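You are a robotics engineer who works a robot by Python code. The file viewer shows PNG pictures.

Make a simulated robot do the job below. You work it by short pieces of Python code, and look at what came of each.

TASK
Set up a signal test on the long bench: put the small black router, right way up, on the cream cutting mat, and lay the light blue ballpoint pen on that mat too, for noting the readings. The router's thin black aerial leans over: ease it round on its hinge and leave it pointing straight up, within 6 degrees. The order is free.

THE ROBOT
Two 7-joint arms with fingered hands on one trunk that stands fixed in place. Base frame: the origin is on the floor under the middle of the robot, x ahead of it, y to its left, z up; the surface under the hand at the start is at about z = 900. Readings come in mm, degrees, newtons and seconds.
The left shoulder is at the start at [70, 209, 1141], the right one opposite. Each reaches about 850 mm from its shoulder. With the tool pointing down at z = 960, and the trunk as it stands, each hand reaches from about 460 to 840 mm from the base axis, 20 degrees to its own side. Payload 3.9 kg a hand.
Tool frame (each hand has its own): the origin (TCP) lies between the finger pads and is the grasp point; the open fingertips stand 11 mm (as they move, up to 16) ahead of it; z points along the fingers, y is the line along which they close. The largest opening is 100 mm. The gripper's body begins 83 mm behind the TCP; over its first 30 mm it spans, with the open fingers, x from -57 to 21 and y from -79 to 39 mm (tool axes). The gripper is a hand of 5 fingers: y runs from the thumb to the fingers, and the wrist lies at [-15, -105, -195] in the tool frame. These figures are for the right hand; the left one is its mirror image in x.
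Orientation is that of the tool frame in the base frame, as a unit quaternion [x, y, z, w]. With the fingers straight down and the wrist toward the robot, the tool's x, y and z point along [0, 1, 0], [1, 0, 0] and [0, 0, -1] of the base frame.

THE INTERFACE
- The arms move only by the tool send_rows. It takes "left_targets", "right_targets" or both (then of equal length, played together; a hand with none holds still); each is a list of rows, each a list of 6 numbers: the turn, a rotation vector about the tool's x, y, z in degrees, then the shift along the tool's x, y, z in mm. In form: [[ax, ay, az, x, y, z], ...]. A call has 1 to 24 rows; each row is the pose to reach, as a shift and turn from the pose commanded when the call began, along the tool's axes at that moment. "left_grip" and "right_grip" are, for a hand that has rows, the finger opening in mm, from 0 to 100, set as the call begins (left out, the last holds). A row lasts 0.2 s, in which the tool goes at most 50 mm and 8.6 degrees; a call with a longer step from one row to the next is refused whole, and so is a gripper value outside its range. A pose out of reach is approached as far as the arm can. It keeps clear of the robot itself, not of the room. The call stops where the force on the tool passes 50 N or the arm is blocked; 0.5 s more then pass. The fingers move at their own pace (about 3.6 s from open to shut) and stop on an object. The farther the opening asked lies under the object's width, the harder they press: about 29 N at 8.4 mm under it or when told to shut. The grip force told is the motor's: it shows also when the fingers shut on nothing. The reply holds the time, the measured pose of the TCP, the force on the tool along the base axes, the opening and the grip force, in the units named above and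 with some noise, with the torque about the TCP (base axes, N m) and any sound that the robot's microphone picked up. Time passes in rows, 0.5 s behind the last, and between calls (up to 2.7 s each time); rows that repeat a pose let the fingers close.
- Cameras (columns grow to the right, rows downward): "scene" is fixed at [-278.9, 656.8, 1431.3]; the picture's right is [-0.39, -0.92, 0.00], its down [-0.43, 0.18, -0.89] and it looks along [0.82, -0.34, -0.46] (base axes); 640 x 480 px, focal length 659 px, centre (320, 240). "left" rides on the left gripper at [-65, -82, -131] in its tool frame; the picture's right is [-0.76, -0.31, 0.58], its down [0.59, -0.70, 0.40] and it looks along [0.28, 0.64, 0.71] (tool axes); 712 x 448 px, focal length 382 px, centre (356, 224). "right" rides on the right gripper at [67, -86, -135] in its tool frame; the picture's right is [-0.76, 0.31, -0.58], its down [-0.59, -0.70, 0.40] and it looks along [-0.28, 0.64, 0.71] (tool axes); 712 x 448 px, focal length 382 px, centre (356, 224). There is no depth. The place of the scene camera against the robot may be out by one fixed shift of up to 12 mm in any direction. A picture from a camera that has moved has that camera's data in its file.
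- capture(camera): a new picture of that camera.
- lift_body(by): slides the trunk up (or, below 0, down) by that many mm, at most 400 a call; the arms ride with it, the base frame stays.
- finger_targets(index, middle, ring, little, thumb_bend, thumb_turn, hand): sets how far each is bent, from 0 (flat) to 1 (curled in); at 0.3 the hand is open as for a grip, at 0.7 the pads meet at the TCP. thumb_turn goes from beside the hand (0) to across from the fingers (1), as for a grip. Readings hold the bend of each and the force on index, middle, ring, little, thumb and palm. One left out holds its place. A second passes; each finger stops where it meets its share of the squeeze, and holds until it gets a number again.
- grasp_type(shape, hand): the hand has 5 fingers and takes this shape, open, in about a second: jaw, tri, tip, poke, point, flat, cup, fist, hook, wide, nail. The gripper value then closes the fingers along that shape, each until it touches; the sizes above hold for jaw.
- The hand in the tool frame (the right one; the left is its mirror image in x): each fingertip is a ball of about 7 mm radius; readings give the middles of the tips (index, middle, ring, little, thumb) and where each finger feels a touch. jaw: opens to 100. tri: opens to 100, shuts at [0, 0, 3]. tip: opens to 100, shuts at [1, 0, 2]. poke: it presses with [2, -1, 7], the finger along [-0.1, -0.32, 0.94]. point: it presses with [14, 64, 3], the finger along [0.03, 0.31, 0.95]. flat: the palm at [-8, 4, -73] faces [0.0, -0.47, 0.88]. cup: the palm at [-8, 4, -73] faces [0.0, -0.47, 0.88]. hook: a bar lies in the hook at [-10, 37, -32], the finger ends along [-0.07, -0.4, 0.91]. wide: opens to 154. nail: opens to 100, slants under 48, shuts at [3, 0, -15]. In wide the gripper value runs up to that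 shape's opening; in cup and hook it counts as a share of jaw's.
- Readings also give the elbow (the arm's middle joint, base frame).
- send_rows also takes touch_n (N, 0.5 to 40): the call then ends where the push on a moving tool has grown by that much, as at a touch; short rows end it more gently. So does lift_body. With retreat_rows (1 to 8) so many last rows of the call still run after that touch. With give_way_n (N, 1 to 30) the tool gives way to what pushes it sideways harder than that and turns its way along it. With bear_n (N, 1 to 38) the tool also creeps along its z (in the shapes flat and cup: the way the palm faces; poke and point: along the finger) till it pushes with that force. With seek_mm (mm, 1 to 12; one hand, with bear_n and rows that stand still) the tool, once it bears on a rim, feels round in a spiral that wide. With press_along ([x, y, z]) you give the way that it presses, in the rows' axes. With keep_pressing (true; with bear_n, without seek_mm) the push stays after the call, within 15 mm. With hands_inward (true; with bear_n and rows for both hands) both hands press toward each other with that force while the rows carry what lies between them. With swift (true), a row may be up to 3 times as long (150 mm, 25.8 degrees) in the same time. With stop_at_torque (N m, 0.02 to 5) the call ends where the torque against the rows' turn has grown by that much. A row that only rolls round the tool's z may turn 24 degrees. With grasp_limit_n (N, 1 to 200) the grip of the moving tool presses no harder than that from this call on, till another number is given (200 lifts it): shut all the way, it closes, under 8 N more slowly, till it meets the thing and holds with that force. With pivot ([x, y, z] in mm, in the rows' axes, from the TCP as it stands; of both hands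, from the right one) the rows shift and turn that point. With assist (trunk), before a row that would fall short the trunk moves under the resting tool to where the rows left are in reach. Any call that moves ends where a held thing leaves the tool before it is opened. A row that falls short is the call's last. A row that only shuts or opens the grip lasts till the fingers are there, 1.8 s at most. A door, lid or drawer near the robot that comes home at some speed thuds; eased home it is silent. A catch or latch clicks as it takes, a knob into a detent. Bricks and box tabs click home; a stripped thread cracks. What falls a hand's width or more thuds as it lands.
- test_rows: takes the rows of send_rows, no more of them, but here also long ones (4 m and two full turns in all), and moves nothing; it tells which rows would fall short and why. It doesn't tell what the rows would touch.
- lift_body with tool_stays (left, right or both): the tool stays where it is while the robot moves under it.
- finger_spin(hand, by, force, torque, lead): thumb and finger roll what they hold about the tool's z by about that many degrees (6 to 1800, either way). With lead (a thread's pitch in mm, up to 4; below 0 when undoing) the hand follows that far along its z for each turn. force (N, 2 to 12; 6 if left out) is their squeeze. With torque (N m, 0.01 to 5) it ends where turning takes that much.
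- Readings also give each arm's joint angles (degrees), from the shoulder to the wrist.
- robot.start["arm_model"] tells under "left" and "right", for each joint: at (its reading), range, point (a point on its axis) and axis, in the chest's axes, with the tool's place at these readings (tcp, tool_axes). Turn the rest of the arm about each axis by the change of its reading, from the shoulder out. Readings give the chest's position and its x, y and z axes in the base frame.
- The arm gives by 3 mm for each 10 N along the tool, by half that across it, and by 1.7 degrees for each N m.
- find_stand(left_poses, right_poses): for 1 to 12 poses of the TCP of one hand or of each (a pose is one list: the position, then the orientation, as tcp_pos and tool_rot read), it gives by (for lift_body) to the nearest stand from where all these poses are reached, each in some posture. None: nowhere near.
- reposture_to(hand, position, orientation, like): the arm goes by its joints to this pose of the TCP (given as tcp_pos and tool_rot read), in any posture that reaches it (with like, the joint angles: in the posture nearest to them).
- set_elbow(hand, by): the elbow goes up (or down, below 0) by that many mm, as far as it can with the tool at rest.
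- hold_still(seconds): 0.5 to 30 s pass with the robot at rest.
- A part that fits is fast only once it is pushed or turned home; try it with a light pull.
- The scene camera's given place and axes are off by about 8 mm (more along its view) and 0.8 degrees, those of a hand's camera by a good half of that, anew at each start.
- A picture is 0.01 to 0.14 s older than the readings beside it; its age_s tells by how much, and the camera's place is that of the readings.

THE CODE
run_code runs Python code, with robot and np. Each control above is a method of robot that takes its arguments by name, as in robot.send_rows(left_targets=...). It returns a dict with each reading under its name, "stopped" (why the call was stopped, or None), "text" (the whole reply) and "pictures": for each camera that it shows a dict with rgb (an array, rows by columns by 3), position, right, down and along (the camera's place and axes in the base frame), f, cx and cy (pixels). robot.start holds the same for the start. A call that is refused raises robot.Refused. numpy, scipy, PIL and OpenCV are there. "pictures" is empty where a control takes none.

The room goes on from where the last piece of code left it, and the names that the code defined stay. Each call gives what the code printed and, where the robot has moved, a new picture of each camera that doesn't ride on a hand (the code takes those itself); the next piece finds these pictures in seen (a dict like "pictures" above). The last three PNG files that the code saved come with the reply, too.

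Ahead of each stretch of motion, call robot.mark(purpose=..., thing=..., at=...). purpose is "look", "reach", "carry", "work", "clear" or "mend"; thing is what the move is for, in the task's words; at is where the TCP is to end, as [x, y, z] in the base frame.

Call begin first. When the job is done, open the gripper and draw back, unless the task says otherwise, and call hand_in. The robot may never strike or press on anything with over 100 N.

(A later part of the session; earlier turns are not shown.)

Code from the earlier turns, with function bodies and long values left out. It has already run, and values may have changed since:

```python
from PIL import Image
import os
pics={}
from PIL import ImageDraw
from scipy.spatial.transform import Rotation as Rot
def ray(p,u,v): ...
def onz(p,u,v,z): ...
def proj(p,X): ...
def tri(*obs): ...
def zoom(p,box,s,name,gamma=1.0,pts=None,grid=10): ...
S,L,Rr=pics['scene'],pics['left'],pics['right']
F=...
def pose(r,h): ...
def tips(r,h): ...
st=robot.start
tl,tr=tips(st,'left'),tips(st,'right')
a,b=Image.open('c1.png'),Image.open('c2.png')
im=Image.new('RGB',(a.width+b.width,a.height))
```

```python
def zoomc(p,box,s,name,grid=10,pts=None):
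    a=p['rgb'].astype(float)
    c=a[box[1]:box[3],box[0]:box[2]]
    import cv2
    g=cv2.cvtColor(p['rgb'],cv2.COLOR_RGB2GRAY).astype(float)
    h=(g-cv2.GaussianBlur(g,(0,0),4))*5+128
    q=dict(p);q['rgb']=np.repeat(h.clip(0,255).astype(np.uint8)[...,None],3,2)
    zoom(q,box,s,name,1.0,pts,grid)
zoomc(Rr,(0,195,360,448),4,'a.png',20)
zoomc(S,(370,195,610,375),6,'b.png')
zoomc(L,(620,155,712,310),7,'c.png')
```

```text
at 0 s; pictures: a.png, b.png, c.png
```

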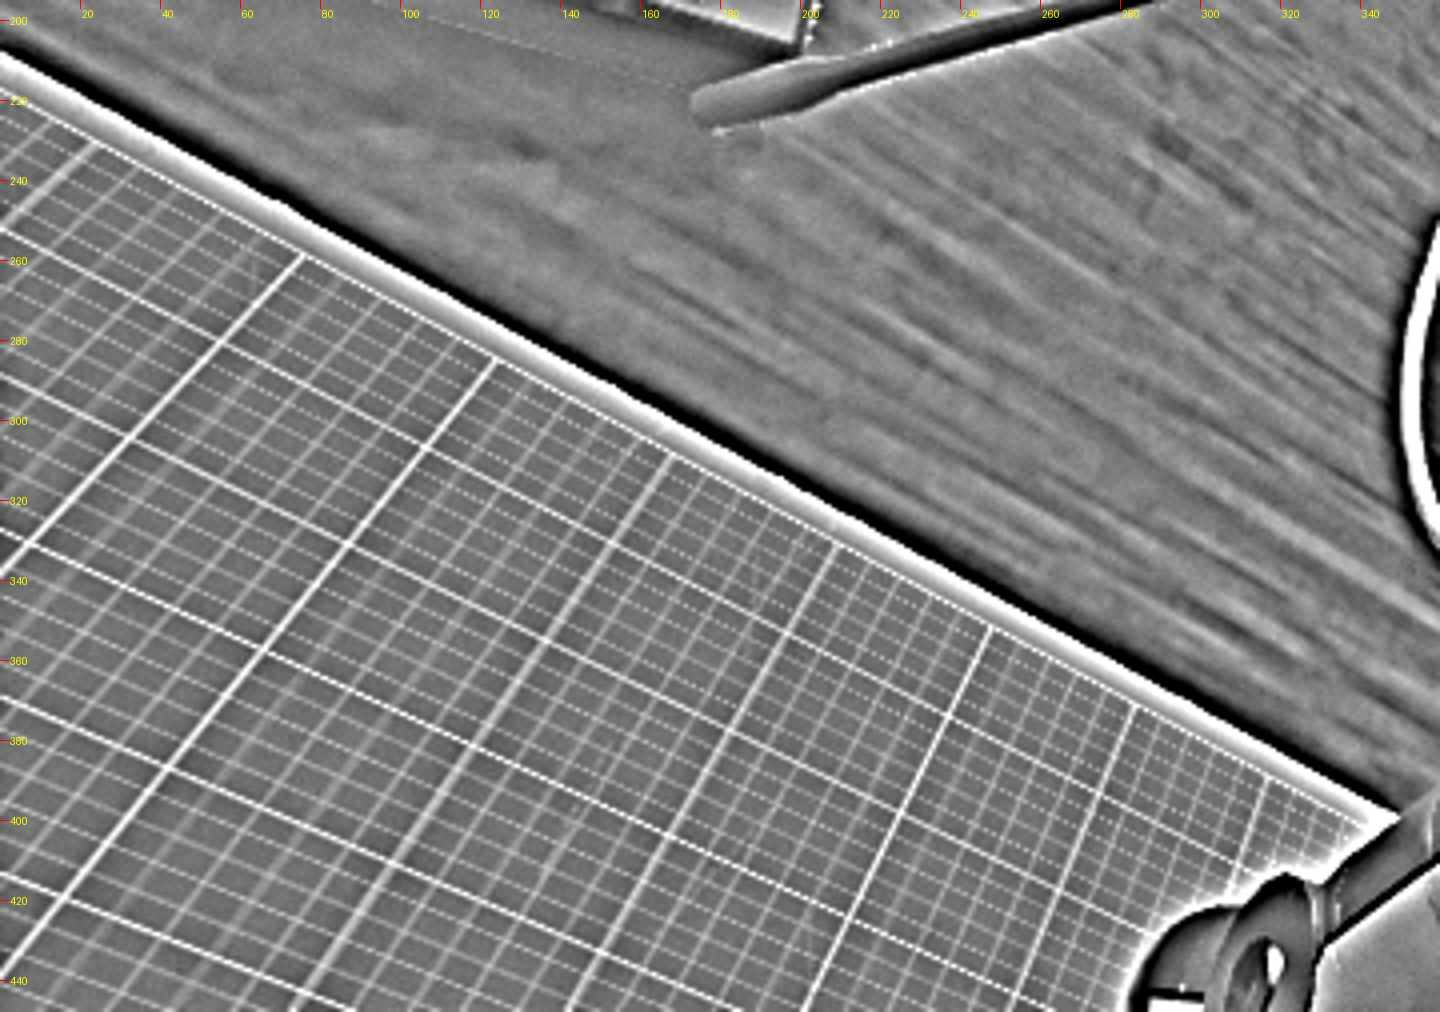

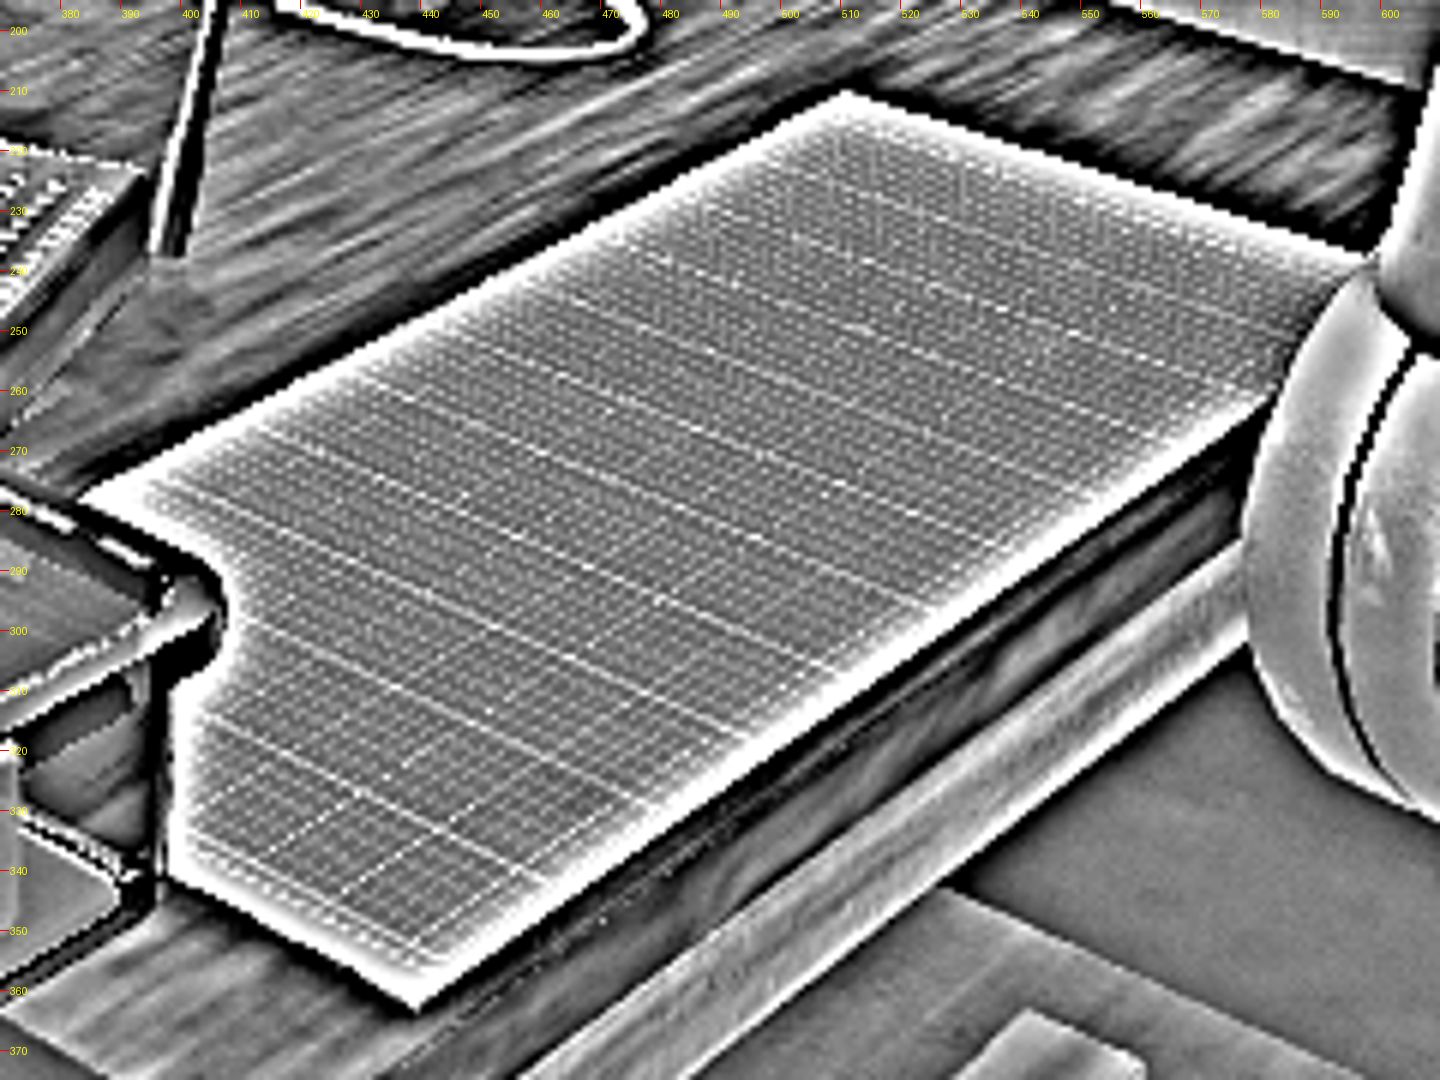

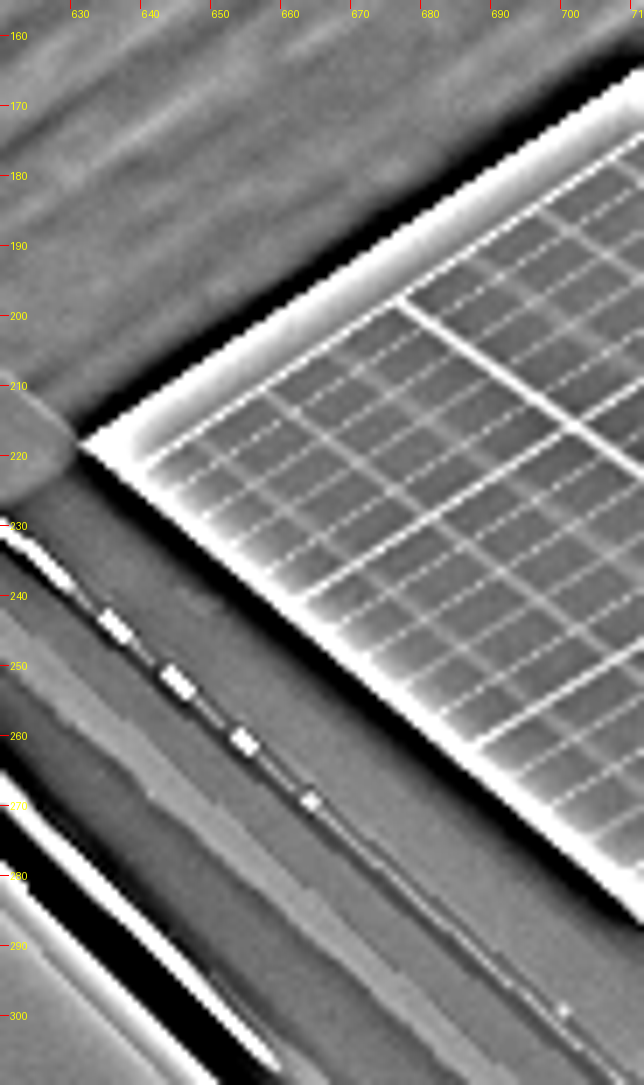

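```python
from scipy.optimize import least_squares
for c,p in pics.items(): p['cam']=c
def corr(p,d):
    # d: shift (cam axes, mm), rot (cam axes, deg)
    M=np.array([p['right'],p['down'],p['along']]).T
    U,_,Vt=np.linalg.svd(M);M=U@Vt
    M2=M@Rot.from_rotvec(d[3:6],degrees=True).as_matrix()
    q=dict(p);q['position']=p['position']+M@d[:3];q['right'],q['down'],q['along']=M2.T
    return q
fixed=[] # (pic,X,u,v,sig)
for X,uv in zip(tl,[(250.3,188.5),(238.3,195),(226.8,195.3),(216,183.3),(306,221)]): fixed.append((S,X,*uv,1.3))
for i,uv in zip([0,1,2,4],[(459.8,108.5),(465,108.8),(471.5,104.5),(521.8,124)]): fixed.append((S,tr[i],*uv,1.2))
for i,uv in zip([0,1,2,4],[(380.5,216),(400,234.5),(426.5,249),(304,443)]): fixed.append((Rr,tr[i],*uv,2.5 if i<4 else 8))
for i,uv in zip([0,1,2,4],[(335.5,207),(316,225.5),(290.5,239),(406,420)]): fixed.append((L,tl[i],*uv,2.5 if i<4 else 8))
free={k:list(v) for k,v in F.items()}
free['hole']=[(S,429.7,178.3),(Rr,397.8,259.3)]
sig={k:1.5 for k in free}; sig.update(d1=.5,d2=.5,d3=.5,d4=.5,hole=.6,tip=.7)
G={(1,0):(303,255),(2,0):(495,360),(3,0):(672,456),(4,0):(837,545),(5,0):(991,628),(6,0):(1135,706),(7,0):(1269,778),
(1,1):(221,342),(2,1):(426,447),(3,1):(612,543),(4,1):(787,633),(5,1):(949,716),(6,1):(1100,794),
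(1,2):(130,438),(2,2):(349,544),(3,2):(546,641),(4,2):(731,731),(5,2):(901,814),(6,2):(1060,891),
(1,3):(29,544),(2,3):(264,651),(3,3):(474,747),(4,3):(670,836),(5,3):(850,919),(6,3):(1016,996),
(2,4):(169,769),(3,4):(394,865),(4,4):(601,953),(2,5):(65,899),(3,5):(305,993)}
gobs=[(Rr,ij,u/4,195+v/4) for ij,(u,v) in G.items()]
level=[['d1','d2','d3','d4'],['A','B','C','D']]
cams=['scene','left','right']
def gp(g,ij):
    a=np.radians(g[3]);return np.array([g[0],g[1],g[2]])+ij[0]*g[4]*np.array([np.sin(a),-np.cos(a),0])-ij[1]*g[5]*np.array([np.cos(a),np.sin(a),0])
def bundle(verbose=True):
    ks=list(free)
    x0=np.concatenate([np.zeros(18),[530,190,890,19,45,40]]+[tri(*free[k])[0] for k in ks])
    def res(x):
        D={c:x[6*i:6*i+6] for i,c in enumerate(cams)};g=x[18:24];P={k:x[24+3*i:27+3*i] for i,k in enumerate(ks)}
        cache={}
        def C(p):
            if id(p) not in cache: cache[id(p)]=corr(p,D[p['cam']])
            return cache[id(p)]
        r=[D['scene']/[9,9,12,.6,.6,.6],D['left']/[3,3,4,.35,.35,.35],D['right']/[3,3,4,.35,.35,.35]]
        for p,X,u,v,s in fixed: r.append((proj(C(p),X)-[u,v])/s)
        for k in ks:
            for p,u,v in free[k]: r.append((proj(C(p),P[k])-[u,v])/sig[k])
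        for p,ij,u,v in gobs: r.append((proj(C(p),gp(g,ij))-[u,v])/.5)
        for l in level:
            z=np.array([P[k][2] for k in l]); r.append((z-z.mean())/.5)
        return np.concatenate(r)
    s=least_squares(res,x0,loss='soft_l1');x=s.x
    sd=np.sqrt(np.diag(np.linalg.inv(s.jac.T@s.jac)))
    D={c:x[6*i:6*i+6] for i,c in enumerate(cams)};g=x[18:24];P={k:x[24+3*i:27+3*i] for i,k in enumerate(ks)}
    if verbose:
        print('cost',s.cost,len(s.fun))
        for c in cams: print(c,np.round(D[c],2).tolist())
        print('grid',g,sd[18:24])
        for i,k in enumerate(ks): print(k,P[k],sd[24+3*i:27+3*i],[np.round(proj(corr(p,D[p['cam']]),P[k])-[u,v],1).tolist() for p,u,v in free[k]])
        print([np.round(proj(corr(p,D[p['cam']]),X)-[u,v],1).tolist() for p,X,u,v,s_ in fixed])
        print('grid res',np.abs([proj(corr(p,D[p['cam']]),gp(g,ij))-[u,v] for p,ij,u,v in gobs]).max())
    return D,g,P
D,g,P=bundle()
def cc(p): return corr(p,D[p['cam']])
print(onz(cc(L),677,197.7,g[2]),onz(cc(L),701.8,215.7,g[2]),gp(g,(0,0)),gp(g,(-1,0)))
for uv in [(461,342),(479,329.5),(495,318.3),(511,307),(525.5,296.5)]: 
    X=onz(cc(S),*uv,g[2]);a=np.radians(g[3]);print(X,(X-g[:3])@[np.sin(a),-np.cos(a),0]/g[4],-(X-g[:3])@[np.cos(a),np.sin(a),0]/g[5])
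```

```text
cost 18.602906464633584 178
scene [0.59, -7.98, 8.38, 0.93, -0.39, 0.36]
left [1.19, 0.54, -16.97, 0.15, 0.28, -0.13]
right [0.18, -2.73, -3.56, 0.18, -0.15, -0.49]
grid [548.  171.2 922.9  21.4  39.6  21. ] [ 759205.3 1599625.  4240583.8       0.3  477502.8  253275.9]
A [658.  275.8 932.4] [2.8 1.5 2.5] [[0.5, -0.5], [-0.3, -0.7], [0.2, -0.4]]
B [738.5 183.1 932.5] [3.2 2.  2.5] [[-0.1, 0.0], [-0.0, 0.1]]
C [667.4 121.8 932.5] [2.8 1.8 2.5] [[-0.4, -0.2], [-0.0, 0.2]]
D [586.2 212.1 932.6] [2.4 1.6 2.5] [[-0.4, -0.1], [0.1, 1.7], [-0.6, 0.1]]
d1 [595.8 214.  934.8] [2.2 1.4 2.1] [[0.0, 0.0], [0.0, -0.1], [0.0, 0.0]]
d2 [623.  237.7 934.7] [2.4 1.3 2.2] [[-0.4, -0.2], [-0.1, 0.1], [0.1, -0.0]]
d3 [655.2 145.6 934.7] [2.3 1.3 2.2] [[0.1, -0.1], [-0.0, -0.0]]
d4 [682.3 169.2 934.8] [2.4 1.3 2.2] [[-0.0, 0.2], [0.0, 0.0]]
Dbot [585.7 212.5 903. ] [2.4 1.6 2.8] [[-0.9, 0.4], [-0.2, 0.2], [0.1, -0.5]]
tip [ 692.9   75.2 1026.5] [2.6 1.2 2.6] [[0.6, 0.5], [0.1, -0.3]]
base [646.9 124.8 915. ] [3.  1.8 3.8] [[0.1, 0.0], [0.0, -0.0]]
hole [848.3 -61.3 925.6] [5.1 2.5 4.2] [[-0.1, -0.1], [-0.0, 0.1]]
[[0.6, 1.1], [0.6, -0.1], [-0.5, 0.6], [0.2, -0.0], [-0.0, -1.1], [0.5, -0.3], [0.4, 0.1], [0.3, -0.2], [-0.9, -0.4], [1.1, -0.9], [-0.4, -0.3], [0.2, -0.3], [-1.0, -0.9], [-0.3, 1.4], [0.2, -0.4], [-0.8, 0.7], [3.6, -1.9]]
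grid res 0.5896582816318414
[511.8 261.6 922.9] [492.5 254.3 922.9] [548.  171.2 922.9] [533.5 208.1 922.9]
[324.2 207.2 922.9] -2.906610042170667 9.28535100950077
[339.1 168.5 922.9] -1.8615386372046987 9.297582064084555
[353.3 132.  922.9] -0.8749351423639876 9.303194757782869
[368.5  93.4 922.9] 0.17223689937247613 9.302322023612486
[383.6  56.  922.9] 1.1895391057899742 9.28338432331342
at 0 s; pictures: none, as the robot has not moved
```

```python
Sc=cc(S)
for n,(u,v,z) in dict(m1=(511.3,209.8,902),m2=(439.3,363,902),m3=(383,278,902),m4=(598,237,902),m5=(582,262,902),penA=(103,443.7,907),penB=(231.5,421,907),gm=(397,381,902),
   boxbot=(272,421,902),boxbot2=(398,345,902)).items():
    print(n,onz(Sc,u,v,z))
print('box far right corner',tri((Sc,239,212),(cc(L),444,64)))
for uv in [(407,293),(265,372),(103,260)]: print(onz(Sc,*uv,975))
def Qd(yaw,tilt=(0,0,0)):
    return Rot.from_euler('z',yaw,degrees=True)*Rot.from_matrix(np.array([[0,1,0],[1,0,0],[0,0,-1]]).T)*Rot.from_rotvec(tilt,degrees=True)
cmd={h:pose(st,h) for h in ['left','right']}
def row(h,P_,Q_):
    P0,Q0=cmd[h]
    return list((Q0.inv()*Q_).as_rotvec(degrees=True))+list(Q0.inv().apply(np.array(P_,float)-P0))
def test(h,ps):
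    r=robot.test_rows(**{h+'_targets':[row(h,*p) for p in ps]});print(h,r['text'])
test('right',[([662,198,1000],Qd(41)),([662,198,912],Qd(41)),([662,198,960],Qd(41)),([510,0,960],Qd(21)),([510,0,914],Qd(21))])
test('left',[([320,600,1000],Qd(-9)),([320,600,905],Qd(-9)),([320,600,1050],Qd(-9)),([440,150,1050],Qd(-50)),([440,150,905],Qd(-50))])
```

```text
m1 [ 686.8 -151.9  902. ]
m2 [319.8 241.4 902. ]
m3 [547.9 205.4 902. ]
m4 [ 524.9 -219.2  902. ]
m5 [ 462.4 -125.8  902. ]
penA [336.5 665.1 907. ]
penB [315.4 523.7 907. ]
gm [309.1 310.1 902. ]
boxbot [302.3 479.  902. ]
boxbot2 [376.5 271.7 902. ]
box far right corner (array([713.4, 392.2, 984.3]), [0.4910385661437386, 0.49103856614357333])
[387.3 255.8 975. ]
[301.8 484.2 975. ]
[648.4 620.6 975. ]
right right hand would fall short: row 1, 2, 3 (row 1: joint 7 at its end (1 is at the shoulder); short by 71.0 mm and 7.0 degrees; another posture of the arm reaches the last pose; with assist the robot looks for a place from which the rows are in reach)
right fingertips at the last pose, as now bent (base frame): [[559.0, 26.0, 914.0], [567.0, 11.0, 910.0], [573.0, -5.0, 914.0], [574.0, -20.0, 935.0], [455.0, -20.0, 911.0]]
left left hand would fall short: row 4, 5 (row 4: the arm would meet the robot's body; short by 139.0 mm and 12.0 degrees; another posture of the arm reaches the last pose; with assist the robot looks for a place from which the rows are in reach)
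left fingertips at the last pose, as now bent (base frame): [[470.0, 105.0, 905.0], [485.0, 114.0, 901.0], [498.0, 124.0, 905.0], [507.0, 137.0, 926.0], [402.0, 195.0, 902.0]]
at 0 s; pictures: scene
```

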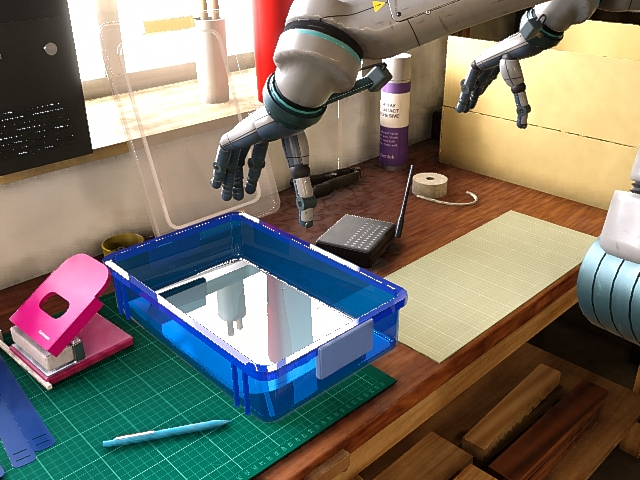

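```python
AM=robot.start['arm_model']
chest=np.array([0,0,1141.3])
def rotm(a,t):
    K=np.array([[0,-a[2],a[1]],[a[2],0,-a[0]],[-a[1],a[0],0]]);return np.eye(3)+np.sin(t)*K+(1-np.cos(t))*K@K
AX={h:np.array(AM[h]['axis'])/np.linalg.norm(AM[h]['axis'],axis=1)[:,None] for h in AM}
PT={h:np.array(AM[h]['point']) for h in AM}
RG={h:np.array(AM[h]['range']) for h in AM}
def fk(h,q,dz=0,jac=False):
    m=AM[h];R=np.eye(3);t=chest+[0,0,dz];pts=[];axs=[]
    for i in range(7):
        p=PT[h][i];a=AX[h][i];pts.append(R@p+t);axs.append(R@a)
        Ri=rotm(a,np.radians(q[i]-m['at'][i]));t=t+R@(p-Ri@p);R=R@Ri
    X=R@np.array(m['tcp'])+t;M=R@np.array(m['tool_axes']).T
    if jac:
        J=np.array([np.r_[np.cross(a,X-p),a*200] for a,p in zip(axs,pts)]).T*np.pi/180
        return X,M,np.array(pts),J
    return X,M,np.array(pts)
def ik(h,X,Q,q0,dz=0,n=80):
    q=np.array(q0,float);Mt=Q.as_matrix()
    for _ in range(n):
        x,M,pts,J=fk(h,q,dz,True)
        e=np.r_[np.array(X)-x,Rot.from_matrix(Mt@M.T).as_rotvec()*200]
        if np.linalg.norm(e)<.2:break
        act=np.ones(7,bool)
        for __ in range(3):
            Ja=J*act;dq=Ja.T@np.linalg.solve(Ja@Ja.T+.05*np.eye(6),e)
            bad=((q<=RG[h][:,0])&(dq<0))|((q>=RG[h][:,1])&(dq>0))
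            if not bad.any():break
            act&=~bad
        dq*=min(1,15/max(np.abs(dq).max(),1e-9));q=np.clip(q+dq,RG[h][:,0],RG[h][:,1])
    return q,np.linalg.norm(e),pts
def explore(h,X,Q,N=60,dz=0):
    rng=np.random.default_rng(0);out=[]
    for i in range(N):
        q0=rng.uniform(RG[h][:,0],RG[h][:,1]) if i else st[h+'_joint angles']
        q,e,pts=ik(h,X,Q,q0,dz)
        if e<1 and not any(np.abs(q-o[0]).max()<18 for o in out): out.append((q,pts))
    out.sort(key=lambda o:(o[0][5]>0,o[1][3][2]))
    print(h,X)
    for q,pts in out: print('  ',np.round(q),'margin',round(np.minimum(q-RG[h][:,0],RG[h][:,1]-q).min()),'elbow',np.round(pts[3]),'wr',np.round(pts[5]))
explore('right',[662,198,912],Qd(41))
explore('right',[520,0,914],Qd(21))
explore('left',[662,198,912],Qd(41))
explore('left',[326,595,905],Qd(-9))
explore('left',[470,150,905],Qd(-50))
```

```text
0.  19.] margin 6 elbow [ 338. -101. 1153.] wr [ 592.  118. 1107.]
   [103. -23.  34.  32. -17. -43.   8.] margin 0 elbow [ 327.  -81. 1176.] wr [ 592.  117. 1107.]
   [ 70. -22. 143.  33.   8.  74. 157.] margin 1 elbow [ 322.  -83. 1073.] wr [ 592.  118. 1107.]
   [ 79. -16. 111.  32.  43.  66. 167.] margin 5 elbow [ 337. -104. 1100.] wr [ 592.  118. 1107.]
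   [ 97. -18.  57.  32. 109.  48. 172.] margin 0 elbow [ 336.  -97. 1159.] wr [ 593.  118. 1107.]
   [103. -23.  34.  32. 141.  43. 166.] margin 0 elbow [ 327.  -81. 1177.] wr [ 592.  118. 1107.]
right [520, 0, 914]
   [  33.   14.  144.  114. -121. -118.   64.] margin 3 elbow [ 244. -261.  916.] wr [ 427.  -52. 1109.]
   [  51.   31.  125.  114. -111. -104.   75.] margin 22 elbow [ 283. -334.  991.] wr [ 427.  -52. 1109.]
   [  93.   39.   81.  114. -103.  -75.   85.] margin 30 elbow [ 312. -367. 1150.] wr [ 427.  -52. 1109.]
   [ -66.  147. -120.  114. -100.  -58.   89.] margin 0 elbow [ 310. -344. 1232.] wr [ 427.  -52. 1109.]
   [131.  20.  42. 114. -99. -39.  93.] margin 30 elbow [ 293. -291. 1307.] wr [ 427.  -52. 1109.]
   [ 153.  -19.   18.  114.  125.   -6. -115.] margin 4 elbow [ 217. -107. 1369.] wr [ 427.  -52. 1109.]
   [ 152.  -15.   19.  114.  163.   -3. -157.] margin 1 elbow [ 226. -125. 1371.] wr [ 427.  -52. 1109.]
   [ 37.  19. 139. 114. -13. 115. 172.] margin 0 elbow [ 257. -286.  934.] wr [ 427.  -52. 1109.]
   [  49.   30.  126.  114.    3.  105. -172.] margin 0 elbow [ 281. -330.  984.] wr [ 427.  -52. 1109.]
   [  84.   39.   91.  114.   30.   81. -143.] margin 29 elbow [ 310. -369. 1116.] wr [ 427.  -52. 1109.]
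   [ 102.   37.   72.  114.   41.   68. -131.] margin 30 elbow [ 313. -361. 1185.] wr [ 427.  -52. 1109.]
   [ 126.   25.   47.  114.   57.   46. -112.] margin 30 elbow [ 300. -312. 1284.] wr [ 427.  -52. 1109.]
   [153. -19.  18. 114. -57.   6.  61.] margin 4 elbow [ 218. -107. 1369.] wr [ 427.  -52. 1109.]
   [150. -11.  21. 114.  44.   5. -45.] margin 12 elbow [ 234. -144. 1371.] wr [ 427.  -52. 1109.]
left [662, 198, 912]
   [  54.   24.  139.   83. -123. -124.  110.] margin 8 elbow [301. 310. 999.] wr [ 573.  140. 1107.]
   [  71.   35.  111.   83. -106. -114.  119.] margin 36 elbow [ 312.  352. 1071.] wr [ 573.  140. 1107.]
   [ 93.  37.  81.  83. -94. -99. 122.] margin 50 elbow [ 318.  358. 1148.] wr [ 573.  140. 1107.]
   [114.  28.  49.  83. -82. -79. 121.] margin 51 elbow [ 319.  326. 1231.] wr [ 573.  140. 1107.]
   [125.  16.  28.  83. -70. -61. 117.] margin 39 elbow [ 315.  272. 1282.] wr [ 573.  140. 1107.]
   [131. -22. -12.  83.  -7. -30.  75.] margin 1 elbow [ 293.  105. 1294.] wr [ 573.  140. 1107.]
   [131.  -4.   7.  83. -47. -41. 103.] margin 19 elbow [ 305.  186. 1309.] wr [ 573.  140. 1107.]
   [  51.   21.  144.   83.  -35.  125. -161.] margin 3 elbow [298. 297. 987.] wr [ 573.  140. 1107.]
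   [  78.   37.  101.   83.    8.  109. -130.] margin 42 elbow [ 314.  358. 1095.] wr [ 573.  140. 1107.]
   [  91.   37.   83.   83.   24.  100. -120.] margin 52 elbow [ 317.  359. 1143.] wr [ 573.  140. 1107.]
   [ 117.   26.   43.   83.   60.   74. -101.] margin 49 elbow [ 318.  315. 1246.] wr [ 573.  140. 1107.]
   [ 130.  -23.  -12.   83.  160.   30. -122.] margin 0 elbow [ 293.  102. 1293.] wr [ 573.  140. 1107.]
left [326, 595, 905]
   [  17.   26. -112.  100.  -72. -164.   14.] margin 0 elbow [153. 358. 907.] wr [ 224.  626. 1100.]
   [ 143.  135.   66.  100.  -68. -101.   -7.] margin 12 elbow [-29. 433. 987.] wr [ 224.  626. 1100.]
   [ -65.   52. -106.  100.  -60.  -78.  -16.] margin 1 elbow [ -65.  455. 1070.] wr [ 224.  626. 1100.]
   [  77.   14.  -89.  100. -164. -149.  -54.] margin 0 elbow [ 335.  307. 1079.] wr [ 224.  626. 1100.]
   [ 84. 124.  86. 100. -48. -60. -27.] margin 23 elbow [ -67.  463. 1152.] wr [ 224.  626. 1100.]
   [  94.   15.  -82.  100.  164. -127.  -78.] margin 0 elbow [ 340.  313. 1154.] wr [ 224.  626. 1100.]
   [ 66. 124.  94. 100. -37. -51. -37.] margin 23 elbow [ -55.  463. 1200.] wr [ 224.  626. 1100.]
   [ 40. 127. 104. 100. -14. -42. -56.] margin 20 elbow [ -21.  457. 1260.] wr [ 224.  626. 1100.]
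   [ 130.   24.  -69.  100.  113.  -86. -106.] margin 40 elbow [ 270.  353. 1294.] wr [ 224.  626. 1100.]
   [ 13. 133. 113. 100.  24. -40. -84.] margin 14 elbow [  41.  440. 1314.] wr [ 224.  626. 1100.]
   [ -27.  147.  115.  100.   84.  -63. -109.] margin 0 elbow [ 186.  388. 1337.] wr [ 224.  626. 1100.]
   [ -13.  141.  116.  100.   65.  -52. -105.] margin 6 elbow [ 130.  409. 1341.] wr [ 224.  626. 1100.]
   [ 166.   38.  -64.  100.   66.  -52. -105.] margin 4 elbow [ 133.  408. 1342.] wr [ 224.  626. 1100.]
   [   2.   31. -115.  100.   -4.  141.   75.] margin 23 elbow [ 89. 382. 910.] wr [ 224.  626. 1100.]
   [170. 144.  64. 100.  16. 127.  90.] margin 0 elbow [ 45. 399. 925.] wr [ 224.  626. 1100.]
   [ -12.   37. -116.  100.   19.  125.   92.] margin 31 elbow [ 39. 402. 928.] wr [ 224.  626. 1100.]
   [ -26.   42. -115.  100.   38.  110.  104.] margin 32 elbow [ -5. 421. 960.] wr [ 224.  626. 1100.]
   [147. 136.  65. 100.  46. 104. 109.] margin 11 elbow [-22. 429. 977.] wr [ 224.  626. 1100.]
   [ -46.   48. -112.  100.   60.   92.  115.] margin 20 elbow [ -46.  442. 1015.] wr [ 224.  626. 1100.]
   [  68.   14.  -93.  100. -108.  163.   -2.] margin 1 elbow [ 322.  308. 1040.] wr [ 224.  626. 1100.]
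   [119. 128.  72. 100.  72.  81. 119.] margin 19 elbow [ -62.  452. 1057.] wr [ 224.  626. 1100.]
   [ -65.   52. -106.  100.   76.   78.  120.] margin 1 elbow [ -65.  454. 1069.] wr [ 224.  626. 1100.]
   [  96.   16.  -81.  100. -107.  124.   12.] margin 39 elbow [ 338.  315. 1166.] wr [ 224.  626. 1100.]
   [ 62. 124.  96. 100. 121.  49. 115.] margin 23 elbow [ -51.  463. 1210.] wr [ 224.  626. 1100.]
   [ 26. 129. 109. 100. 164.  39.  90.] margin 0 elbow [   8.  449. 1290.] wr [ 225.  626. 1100.]
   [   4.  135.  114.  100. -164.   42.   66.] margin 0 elbow [  68.  431. 1327.] wr [ 224.  626. 1100.]
   [ -28.  147.  115.  100. -130.   63.   37.] margin 0 elbow [ 186.  388. 1337.] wr [ 224.  626. 1100.]
   [ 161.   36.  -64.  100. -136.   56.   43.] margin 9 elbow [ 154.  400. 1341.] wr [ 224.  626. 1100.]
left [470, 150, 905]
   [ 34.  65. 143. 124. -83. -76.  18.] margin 4 elbow [ 166.  463. 1043.] wr [ 414.  240. 1100.]
   [ 51.  71. 125. 124. -82. -67.  17.] margin 20 elbow [ 170.  474. 1081.] wr [ 414.  240. 1100.]
   [111.  72.  60. 124. -78. -48.  13.] margin 20 elbow [ 180.  475. 1167.] wr [ 414.  240. 1100.]
   [ -66.  108. -123.  124.  -78.  -47.   13.] margin 0 elbow [ 181.  474. 1173.] wr [ 414.  240. 1100.]
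   [ -46.  116. -145.  124.  -73.  -37.    9.] margin 2 elbow [ 188.  461. 1220.] wr [ 414.  240. 1100.]
   [148.  46.  14. 124. -50. -17. -13.] margin 20 elbow [ 203.  410. 1302.] wr [ 414.  240. 1100.]
   [151.  35.   8. 124.  -6. -11. -55.] margin 19 elbow [ 210.  370. 1337.] wr [ 414.  240. 1100.]
   [153.  25.   4. 124.  46. -14. -99.] margin 17 elbow [ 217.  330. 1360.] wr [ 414.  240. 1100.]
   [ 152.   -6.   -8.  124.   99.  -44. -119.] margin 17 elbow [ 233.  182. 1379.] wr [ 414.  240. 1100.]
   [ 36.  66. 141. 124.  55.  75. 156.] margin 6 elbow [ 167.  465. 1048.] wr [ 414.  240. 1100.]
   [ 70.  74. 104. 124.  66.  61. 163.] margin 9 elbow [ 173.  478. 1111.] wr [ 414.  240. 1100.]
   [ -66.  108. -123.  124.   78.   47.  168.] margin 0 elbow [ 181.  474. 1173.] wr [ 414.  240. 1100.]
   [ -46.  116. -146.  124.   88.   36.  170.] margin 1 elbow [ 188.  461. 1221.] wr [ 414.  240. 1100.]
   [139.  60.  28. 124.  93.  32. 170.] margin 2 elbow [ 191.  452. 1242.] wr [ 414.  240. 1100.]
   [150.  40.  11. 124. 143.  13. 142.] margin 20 elbow [ 207.  388. 1323.] wr [ 414.  240. 1100.]
   [151.  36.   9. 124. 164.  11. 124.] margin 0 elbow [ 210.  373. 1334.] wr [ 414.  240. 1100.]
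   [148. -23. -15. 124. -99.  61.  34.] margin 0 elbow [ 237.  104. 1353.] wr [ 414.  240. 1100.]
   [ 152.   -1.   -6.  124. -106.   38.   40.] margin 18 elbow [ 231.  207. 1382.] wr [ 414.  240. 1100.]
at 0 s; pictures: none, as the robot has not moved
```

```python
def test(h,ps,tag=''):
    r=robot.test_rows(**{h+'_targets':[row(h,*p) for p in ps]});print(tag,r['text'].split('\n')[0])
pen=np.array([326,595,905.])
pre=[([326,595,1000],Qd(-8.5)),(pen,Qd(-8.5)),([326,595,1025],Qd(-8.5))]
for xy in [(470,170),(490,170),(450,160)]:
  for yaw in [-69,-50,-30,-10,21]:
    test('left',pre+[([460,400,1030],Qd((yaw-8.5)/2)),([*xy,1025],Qd(yaw)),([*xy,905],Qd(yaw))],f'{xy} {yaw}')
```

```text
(470, 170) -69 every row is in reach
(470, 170) -50 every row is in reach
(470, 170) -30 left hand would fall short: row 5 (row 5: the arm would meet the robot's body; short by 46.0 mm and 2.0 degrees; another posture of the arm reaches the last pose; with assist the robot looks for a place from which the rows are in reach)
(470, 170) -10 left hand would fall short: row 5, 6 (row 5: the arm would meet the robot's body; short by 109.0 mm and 0.0 degrees; another posture of the arm reaches the last pose; with assist the robot looks for a place from which the rows are in reach)
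(470, 170) 21 left hand would fall short: row 5, 6 (row 5: the arm would meet the robot's body; short by 157.0 mm and 10.0 degrees; another posture of the arm reaches the last pose; with assist the robot looks for a place from which the rows are in reach)
(490, 170) -69 every row is in reach
(490, 170) -50 every row is in reach
(490, 170) -30 every row is in reach
(490, 170) -10 left hand would fall short: row 5, 6 (row 5: the arm would meet the robot's body; short by 87.0 mm and 0.0 degrees; another posture of the arm reaches the last pose; with assist the robot looks for a place from which the rows are in reach)
(490, 170) 21 left hand would fall short: row 5, 6 (row 5: the arm would meet the robot's body; short by 151.0 mm and 10.0 degrees; another posture of the arm reaches the last pose; with assist the robot looks for a place from which the rows are in reach)
(450, 160) -69 every row is in reach
(450, 160) -50 left hand would fall short: row 5 (row 5: the arm would meet the robot's body; short by 12.0 mm and 1.0 degrees; another posture of the arm reaches the last pose; with assist the robot looks for a place from which the rows are in reach)
(450, 160) -30 left hand would fall short: row 5, 6 (row 5: the arm would meet the robot's body; short by 84.0 mm and 4.0 degrees; another posture of the arm reaches the last pose; with assist the robot looks for a place from which the rows are in reach)
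(450, 160) -10 left hand would fall short: row 5, 6 (row 5: the arm would meet the robot's body; short by 128.0 mm and 0.0 degrees; another posture of the arm reaches the last pose; with assist the robot looks for a place from which the rows are in reach)
(450, 160) 21 left hand would fall short: row 5, 6 (row 5: the arm would meet the robot's body; short by 177.0 mm and 11.0 degrees; another posture of the arm reaches the last pose; with assist the robot looks for a place from which the rows are in reach)
at 0 s; pictures: scene
```

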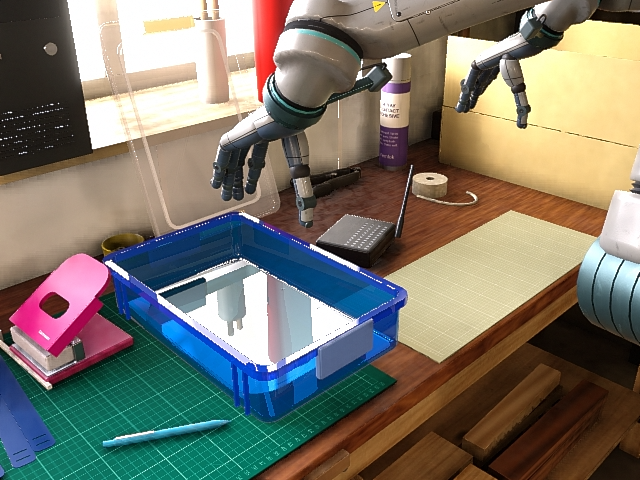

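```python
pp=pre+[([460,400,1030],Qd(-39)),([470,170,1020],Qd(-69)),([470,170,905],Qd(-69)),([470,170,960],Qd(-69))]
for y0,y1,xy in [(41,21,(520,20)),(41,0,(520,20)),(41,21,(530,0)),(-49,-69,(520,20)),(-49,-69,(530,-10)),(-49,-49,(520,20))]:
    test('left',pp+[([662,198,975],Qd(y0)),([662,198,914],Qd(y0)),([662,198,940],Qd(y0)),([*xy,940],Qd(y1)),([*xy,915],Qd(y1))],f'{y0} {y1} {xy}')
for y0,y1,xy in [(41,21,(520,20)),(41,0,(520,20)),(-49,-69,(520,20))]:
    test('left',[([662,198,1000],Qd(y0)),([662,198,914],Qd(y0)),([662,198,940],Qd(y0)),([*xy,940],Qd(y1)),([*xy,915],Qd(y1))],f'direct {y0} {y1} {xy}')
for t in [(0,0,0),(-10,0,0),(-20,0,0),(10,0,0),(0,10,0),(0,-10,0),(0,20,0),(0,-20,0)]:
    test('right',[([662,198,1000],Qd(41,t)),([662,198,912],Qd(41,t)),([662,198,960],Qd(41,t)),([520,0,960],Qd(21,t)),([520,0,914],Qd(21,t))],str(t))
```

```text
41 21 (520, 20) left hand would fall short: row 8 (row 8: the arm would meet the robot's body; short by 73.0 mm and 41.0 degrees; another posture of the arm reaches the last pose; with assist the robot looks for a place from which the rows are in reach)
41 0 (520, 20) left hand would fall short: row 8 (row 8: the arm would meet the robot's body; short by 73.0 mm and 41.0 degrees; another posture of the arm reaches the last pose; with assist the robot looks for a place from which the rows are in reach)
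41 21 (530, 0) left hand would fall short: row 8 (row 8: the arm would meet the robot's body; short by 73.0 mm and 41.0 degrees; another posture of the arm reaches the last pose; with assist the robot looks for a place from which the rows are in reach)
-49 -69 (520, 20) every row is in reach
-49 -69 (530, -10) every row is in reach
-49 -49 (520, 20) every row is in reach
direct 41 21 (520, 20) left hand would fall short: row 1, 2, 3, 4, 5 (row 1: the arm would meet the robot's body; short by 341.0 mm and 21.0 degrees; another posture of the arm reaches the last pose; with assist the robot looks for a place from which the rows are in reach)
direct 41 0 (520, 20) left hand would fall short: row 1, 2, 3, 4, 5 (row 1: the arm would meet the robot's body; short by 341.0 mm and 21.0 degrees; another posture of the arm reaches the last pose; with assist the robot looks for a place from which the rows are in reach)
direct -49 -69 (520, 20) every row is in reach
(0, 0, 0) right hand would fall short: row 1, 2, 3 (row 1: joint 7 at its end (1 is at the shoulder); short by 71.0 mm and 7.0 degrees; another posture of the arm reaches the last pose; with assist the robot looks for a place from which the rows are in reach)
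(-10, 0, 0) every row is in reach
(-20, 0, 0) every row is in reach
(10, 0, 0) right hand would fall short: row 1, 2, 3, 4 (row 1: joint 7 at its end (1 is at the shoulder); short by 125.0 mm and 12.0 degrees; another posture of the arm reaches the last pose; with assist the robot looks for a place from which the rows are in reach)
(0, 10, 0) right hand would fall short: row 1, 2, 3 (row 1: joint 7 at its end (1 is at the shoulder); short by 86.0 mm and 8.0 degrees; another posture of the arm reaches the last pose; with assist the robot looks for a place from which the rows are in reach)
(0, -10, 0) right hand would fall short: row 1, 2, 3 (row 1: joint 7 at its end (1 is at the shoulder); short by 53.0 mm and 5.0 degrees; another posture of the arm reaches the last pose; with assist the robot looks for a place from which the rows are in reach)
(0, 20, 0) right hand would fall short: row 1, 2, 3, 4 (row 1: joint 7 at its end (1 is at the shoulder); short by 98.0 mm and 12.0 degrees; another posture of the arm reaches the last pose; with assist the robot looks for a place from which the rows are in reach)
(0, -20, 0) right hand would fall short: row 1, 2, 3 (row 1: joint 7 at its end (1 is at the shoulder); short by 33.0 mm and 4.0 degrees; another posture of the arm reaches the last pose; with assist the robot looks for a place from which the rows are in reach)
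at 0 s; pictures: scene
```

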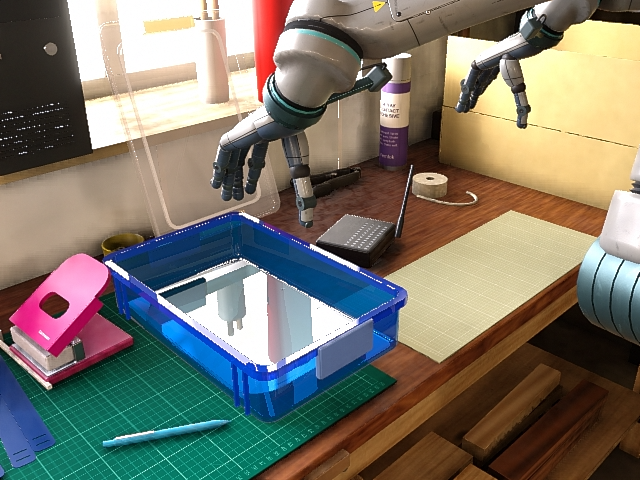

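```python
from scipy.spatial.transform import Slerp
from scipy.ndimage import gaussian_filter1d
last=st
def path(h,wps,v=40,w=7.5,n=None,rnd=15):
    Ps=[cmd[h][0]]+[np.array(p,float) for p,_ in wps];Qs=[cmd[h][1]]+[q for _,q in wps]
    seg=[max(np.linalg.norm(Ps[i+1]-Ps[i])/v,np.degrees((Qs[i].inv()*Qs[i+1]).magnitude())/w,1e-3) for i in range(len(wps))]
    T=np.r_[0,np.cumsum(seg)];tt=np.linspace(0,T[-1],400)
    Pd=np.array([np.interp(tt,T,[p[k] for p in Ps]) for k in range(3)]).T
    if len(wps)>1 and rnd:
        ext=np.vstack([2*Pd[0]-Pd[:0:-1],Pd,2*Pd[-1]-Pd[-2::-1]])
        Pd=gaussian_filter1d(ext,min(90,rnd/v/T[-1]*400),axis=0)[399:799]
    sl=Slerp(T,Rot.concatenate(Qs))
    if n is None: n=int(np.ceil(T[-1]+1.4))
    wt=np.ones(n)
    if n>=3: wt[0]=.55;wt[-1]=.3;wt[-2]=.75
    s=np.minimum(np.cumsum(wt)/wt.sum()*T[-1],T[-1])
    return [(np.array([np.interp(x,tt,Pd[:,k]) for k in range(3)]),sl(x)) for x in s]
def show(r,hs):
    print('t',r['t'],'stopped',r['stopped'],'chest',r['chest position'])
    for h in hs:
        print(h,{k[len(h)+1:]:v for k,v in r.items() if k.startswith(h+'_')})
    for l in r['text'].split('\n'):
        if not l.startswith(('left_','right_','t:','chest','trunk')): print('>>',l)
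def send(paths,quiet=False,**kw):
    global last
    a={h+'_targets':[[float(x) for x in row(h,*p)] for p in ps] for h,ps in paths.items()}
    r=robot.send_rows(**a,**kw);last=r
    for h,ps in paths.items():
        m=pose(r,h)
        if r['stopped'] or 'bear_n' in kw or np.linalg.norm(m[0]-ps[-1][0])>4: cmd[h]=m;print('resync',h,m[0]-ps[-1][0])
        else: cmd[h]=ps[-1]
    if not quiet: show(r,paths)
    return r
def testp(paths):
    r=robot.test_rows(**{h+'_targets':[[float(x) for x in row(h,*p)] for p in ps] for h,ps in paths.items()});print(r['text']);return 'every row is in reach' in r['text']
def cap(c):
    p=robot.capture(camera=c)['pictures'][c];p['cam']=c;return p
ps=path('left',[([338,575,1050],Qd(-5)),([326,595,960],Qd(-8.5))])
for p,q in ps: print(p)
if testp({'left':ps}):
    robot.mark(purpose='reach',thing='light blue ballpoint pen',at=[326,595,900])
    r=robot.grasp_type(shape='nail',hand='left')
    r=send({'left':ps},left_grip=24)
    L1=cap('left');S1=cap('scene');r1=r
    zoom(L1,(0,0,712,448),2,'a.png',0.8,tips(r,'left'),50)
```

```text
[ 410.4  442.9 1115.1]
[ 394.3  472.2 1100.6]
[ 378.2  501.6 1086.1]
[ 362.1  530.9 1071.7]
[ 346.3  559.8 1056.8]
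[ 335.9  578.4 1031.9]
[330.9 586.8 997.1]
[327.4 592.6 970.6]
[326. 595. 960.]
every row is in reach
left fingertips at the last pose, as now bent (base frame): [[379.0, 582.0, 960.0], [384.0, 598.0, 956.0], [388.0, 615.0, 960.0], [386.0, 631.0, 981.0], [269.0, 605.0, 957.0]]
resync left [-1.   4.  -0.1]
t 3.2 stopped None chest [-0.5, -0.3, 1141.1]
left {'tcp_pos': [325.0, 599.0, 959.9], 'tool_rot': [0.758, 0.653, -0.003, 0.002], 'wrist_force': [-0.8, -0.3, 0.2], 'torque': [0.01, 0.03, 0.0], 'finger_gap': 23.5, 'grip_force': 0.1, 'shape': 'nail', 'bend': [0.72, 0.91, 0.93, 0.95, 0.48, 1.0], 'finger forces': [0.1, 0.1, 0.0, 0.0, 0.0, 0.0], 'fingertips': [[-3.0, 19.1, -13.4], [8.8, -12.0, -31.6], [24.6, -16.9, -39.0], [33.0, -15.2, -49.4], [-2.1, -19.6, -15.3]], 'joint angles': [149.5, 24.8, -69.9, 100.2, 90.0, -74.5, -100.5], 'elbow': [203.9, 354.3, 1350.8]}
>> left joints allow a turn about the tool's z of: [190.0, -80.0]
at 3 s; pictures: scene, a.png
```

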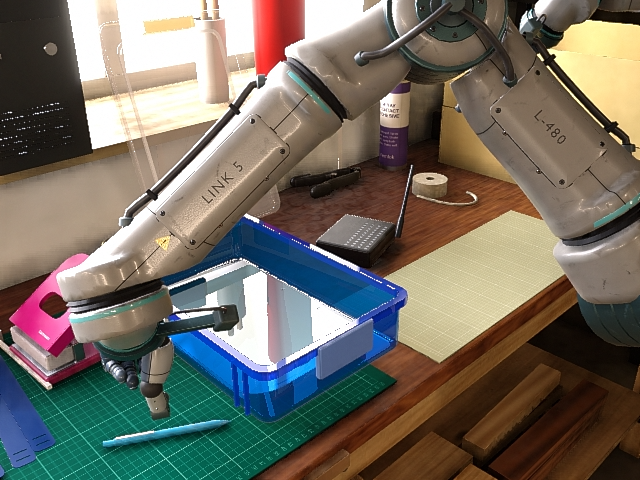

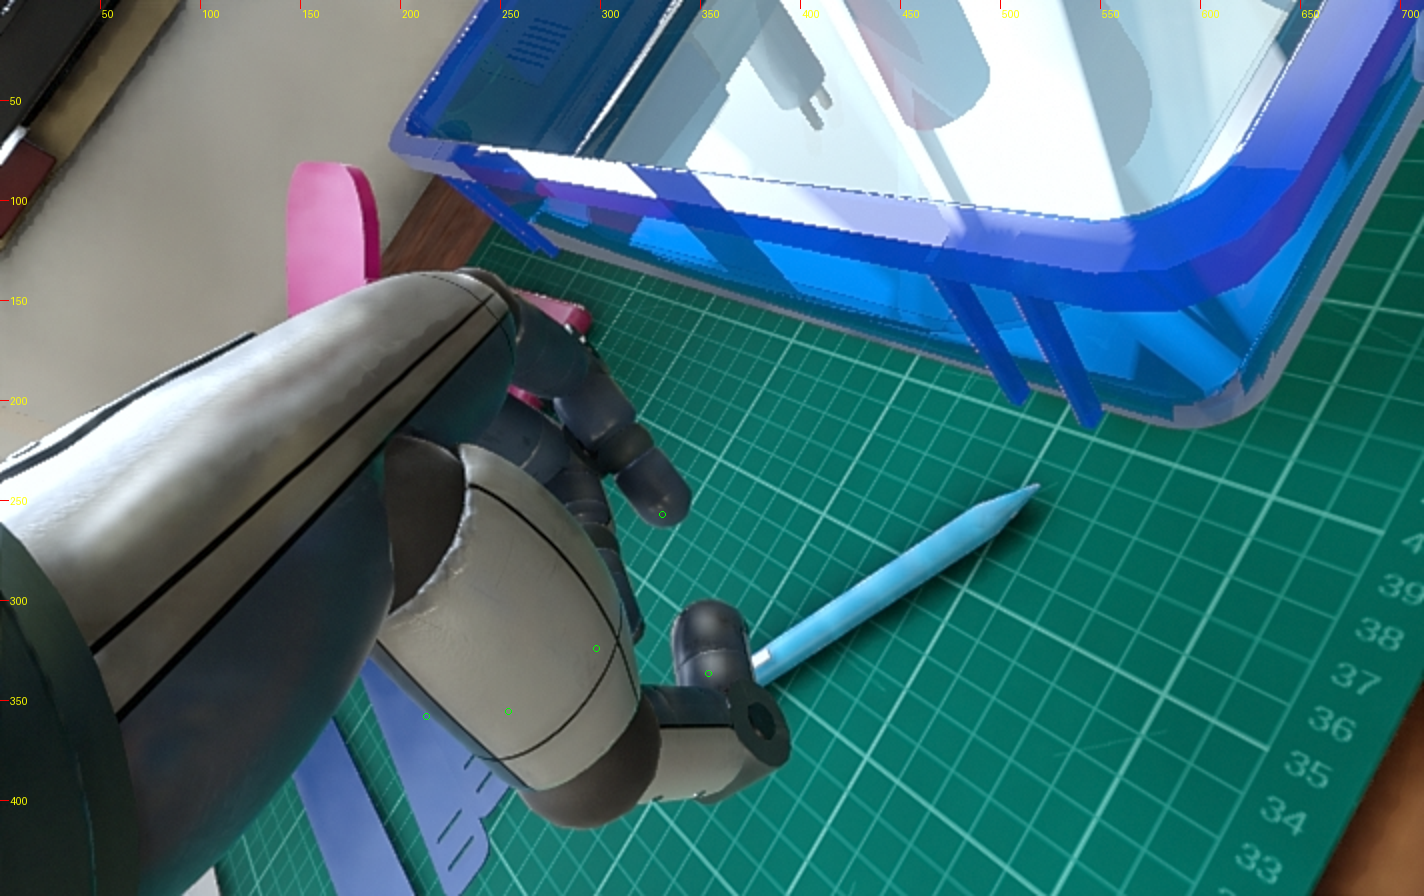

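```python
cmd['left']=ps[-1]
rc=robot.capture(camera='left');print(rc.keys())
L1=cap('left');S1=cap('scene')
def campose(p): 
    return np.array(p['position']),Rot.from_matrix(np.array([p['right'],p['down'],p['along']]).T)
EXT={}
for h in ['left','right']:
    Pp,Qq=pose(st,h);cp,cq=campose(pics[h]);EXT[h]=(Qq.inv().apply(cp-Pp),Qq.inv()*cq)
print(EXT['left'][0])
def toolfrom(p):
    cp,cq=campose(p);e=EXT[p['cam']];Q=cq*e[1].inv();return cp-Q.apply(e[0]),Q
Pt,Qt=toolfrom(L1);print(Pt,(Qd(-8.5).inv()*Qt).as_rotvec(degrees=True))
t1=Pt+Qt.apply(np.array(r1['left_fingertips']))
pA,pB=onz(Sc,103,443.7,907),onz(Sc,231.5,421,907)
pts=list(t1[[0,4]])+[pA+(pB-pA)*s for s in np.linspace(0,1,11)]
zoom(cc(L1),(290,170,570,410),5,'a.png',0.8,pts)
zoom(cc(S1),(80,340,280,470),7,'b.png',0.8,pts)
```

```text
dict_keys(['stopped', 'text', 'taken', 'pictures'])
[ -63.4  -80.8 -130.9]
[324.6 595.8 960.5] [ 0.1 -0.3 -0. ]
at 3 s; pictures: a.png, b.png
```

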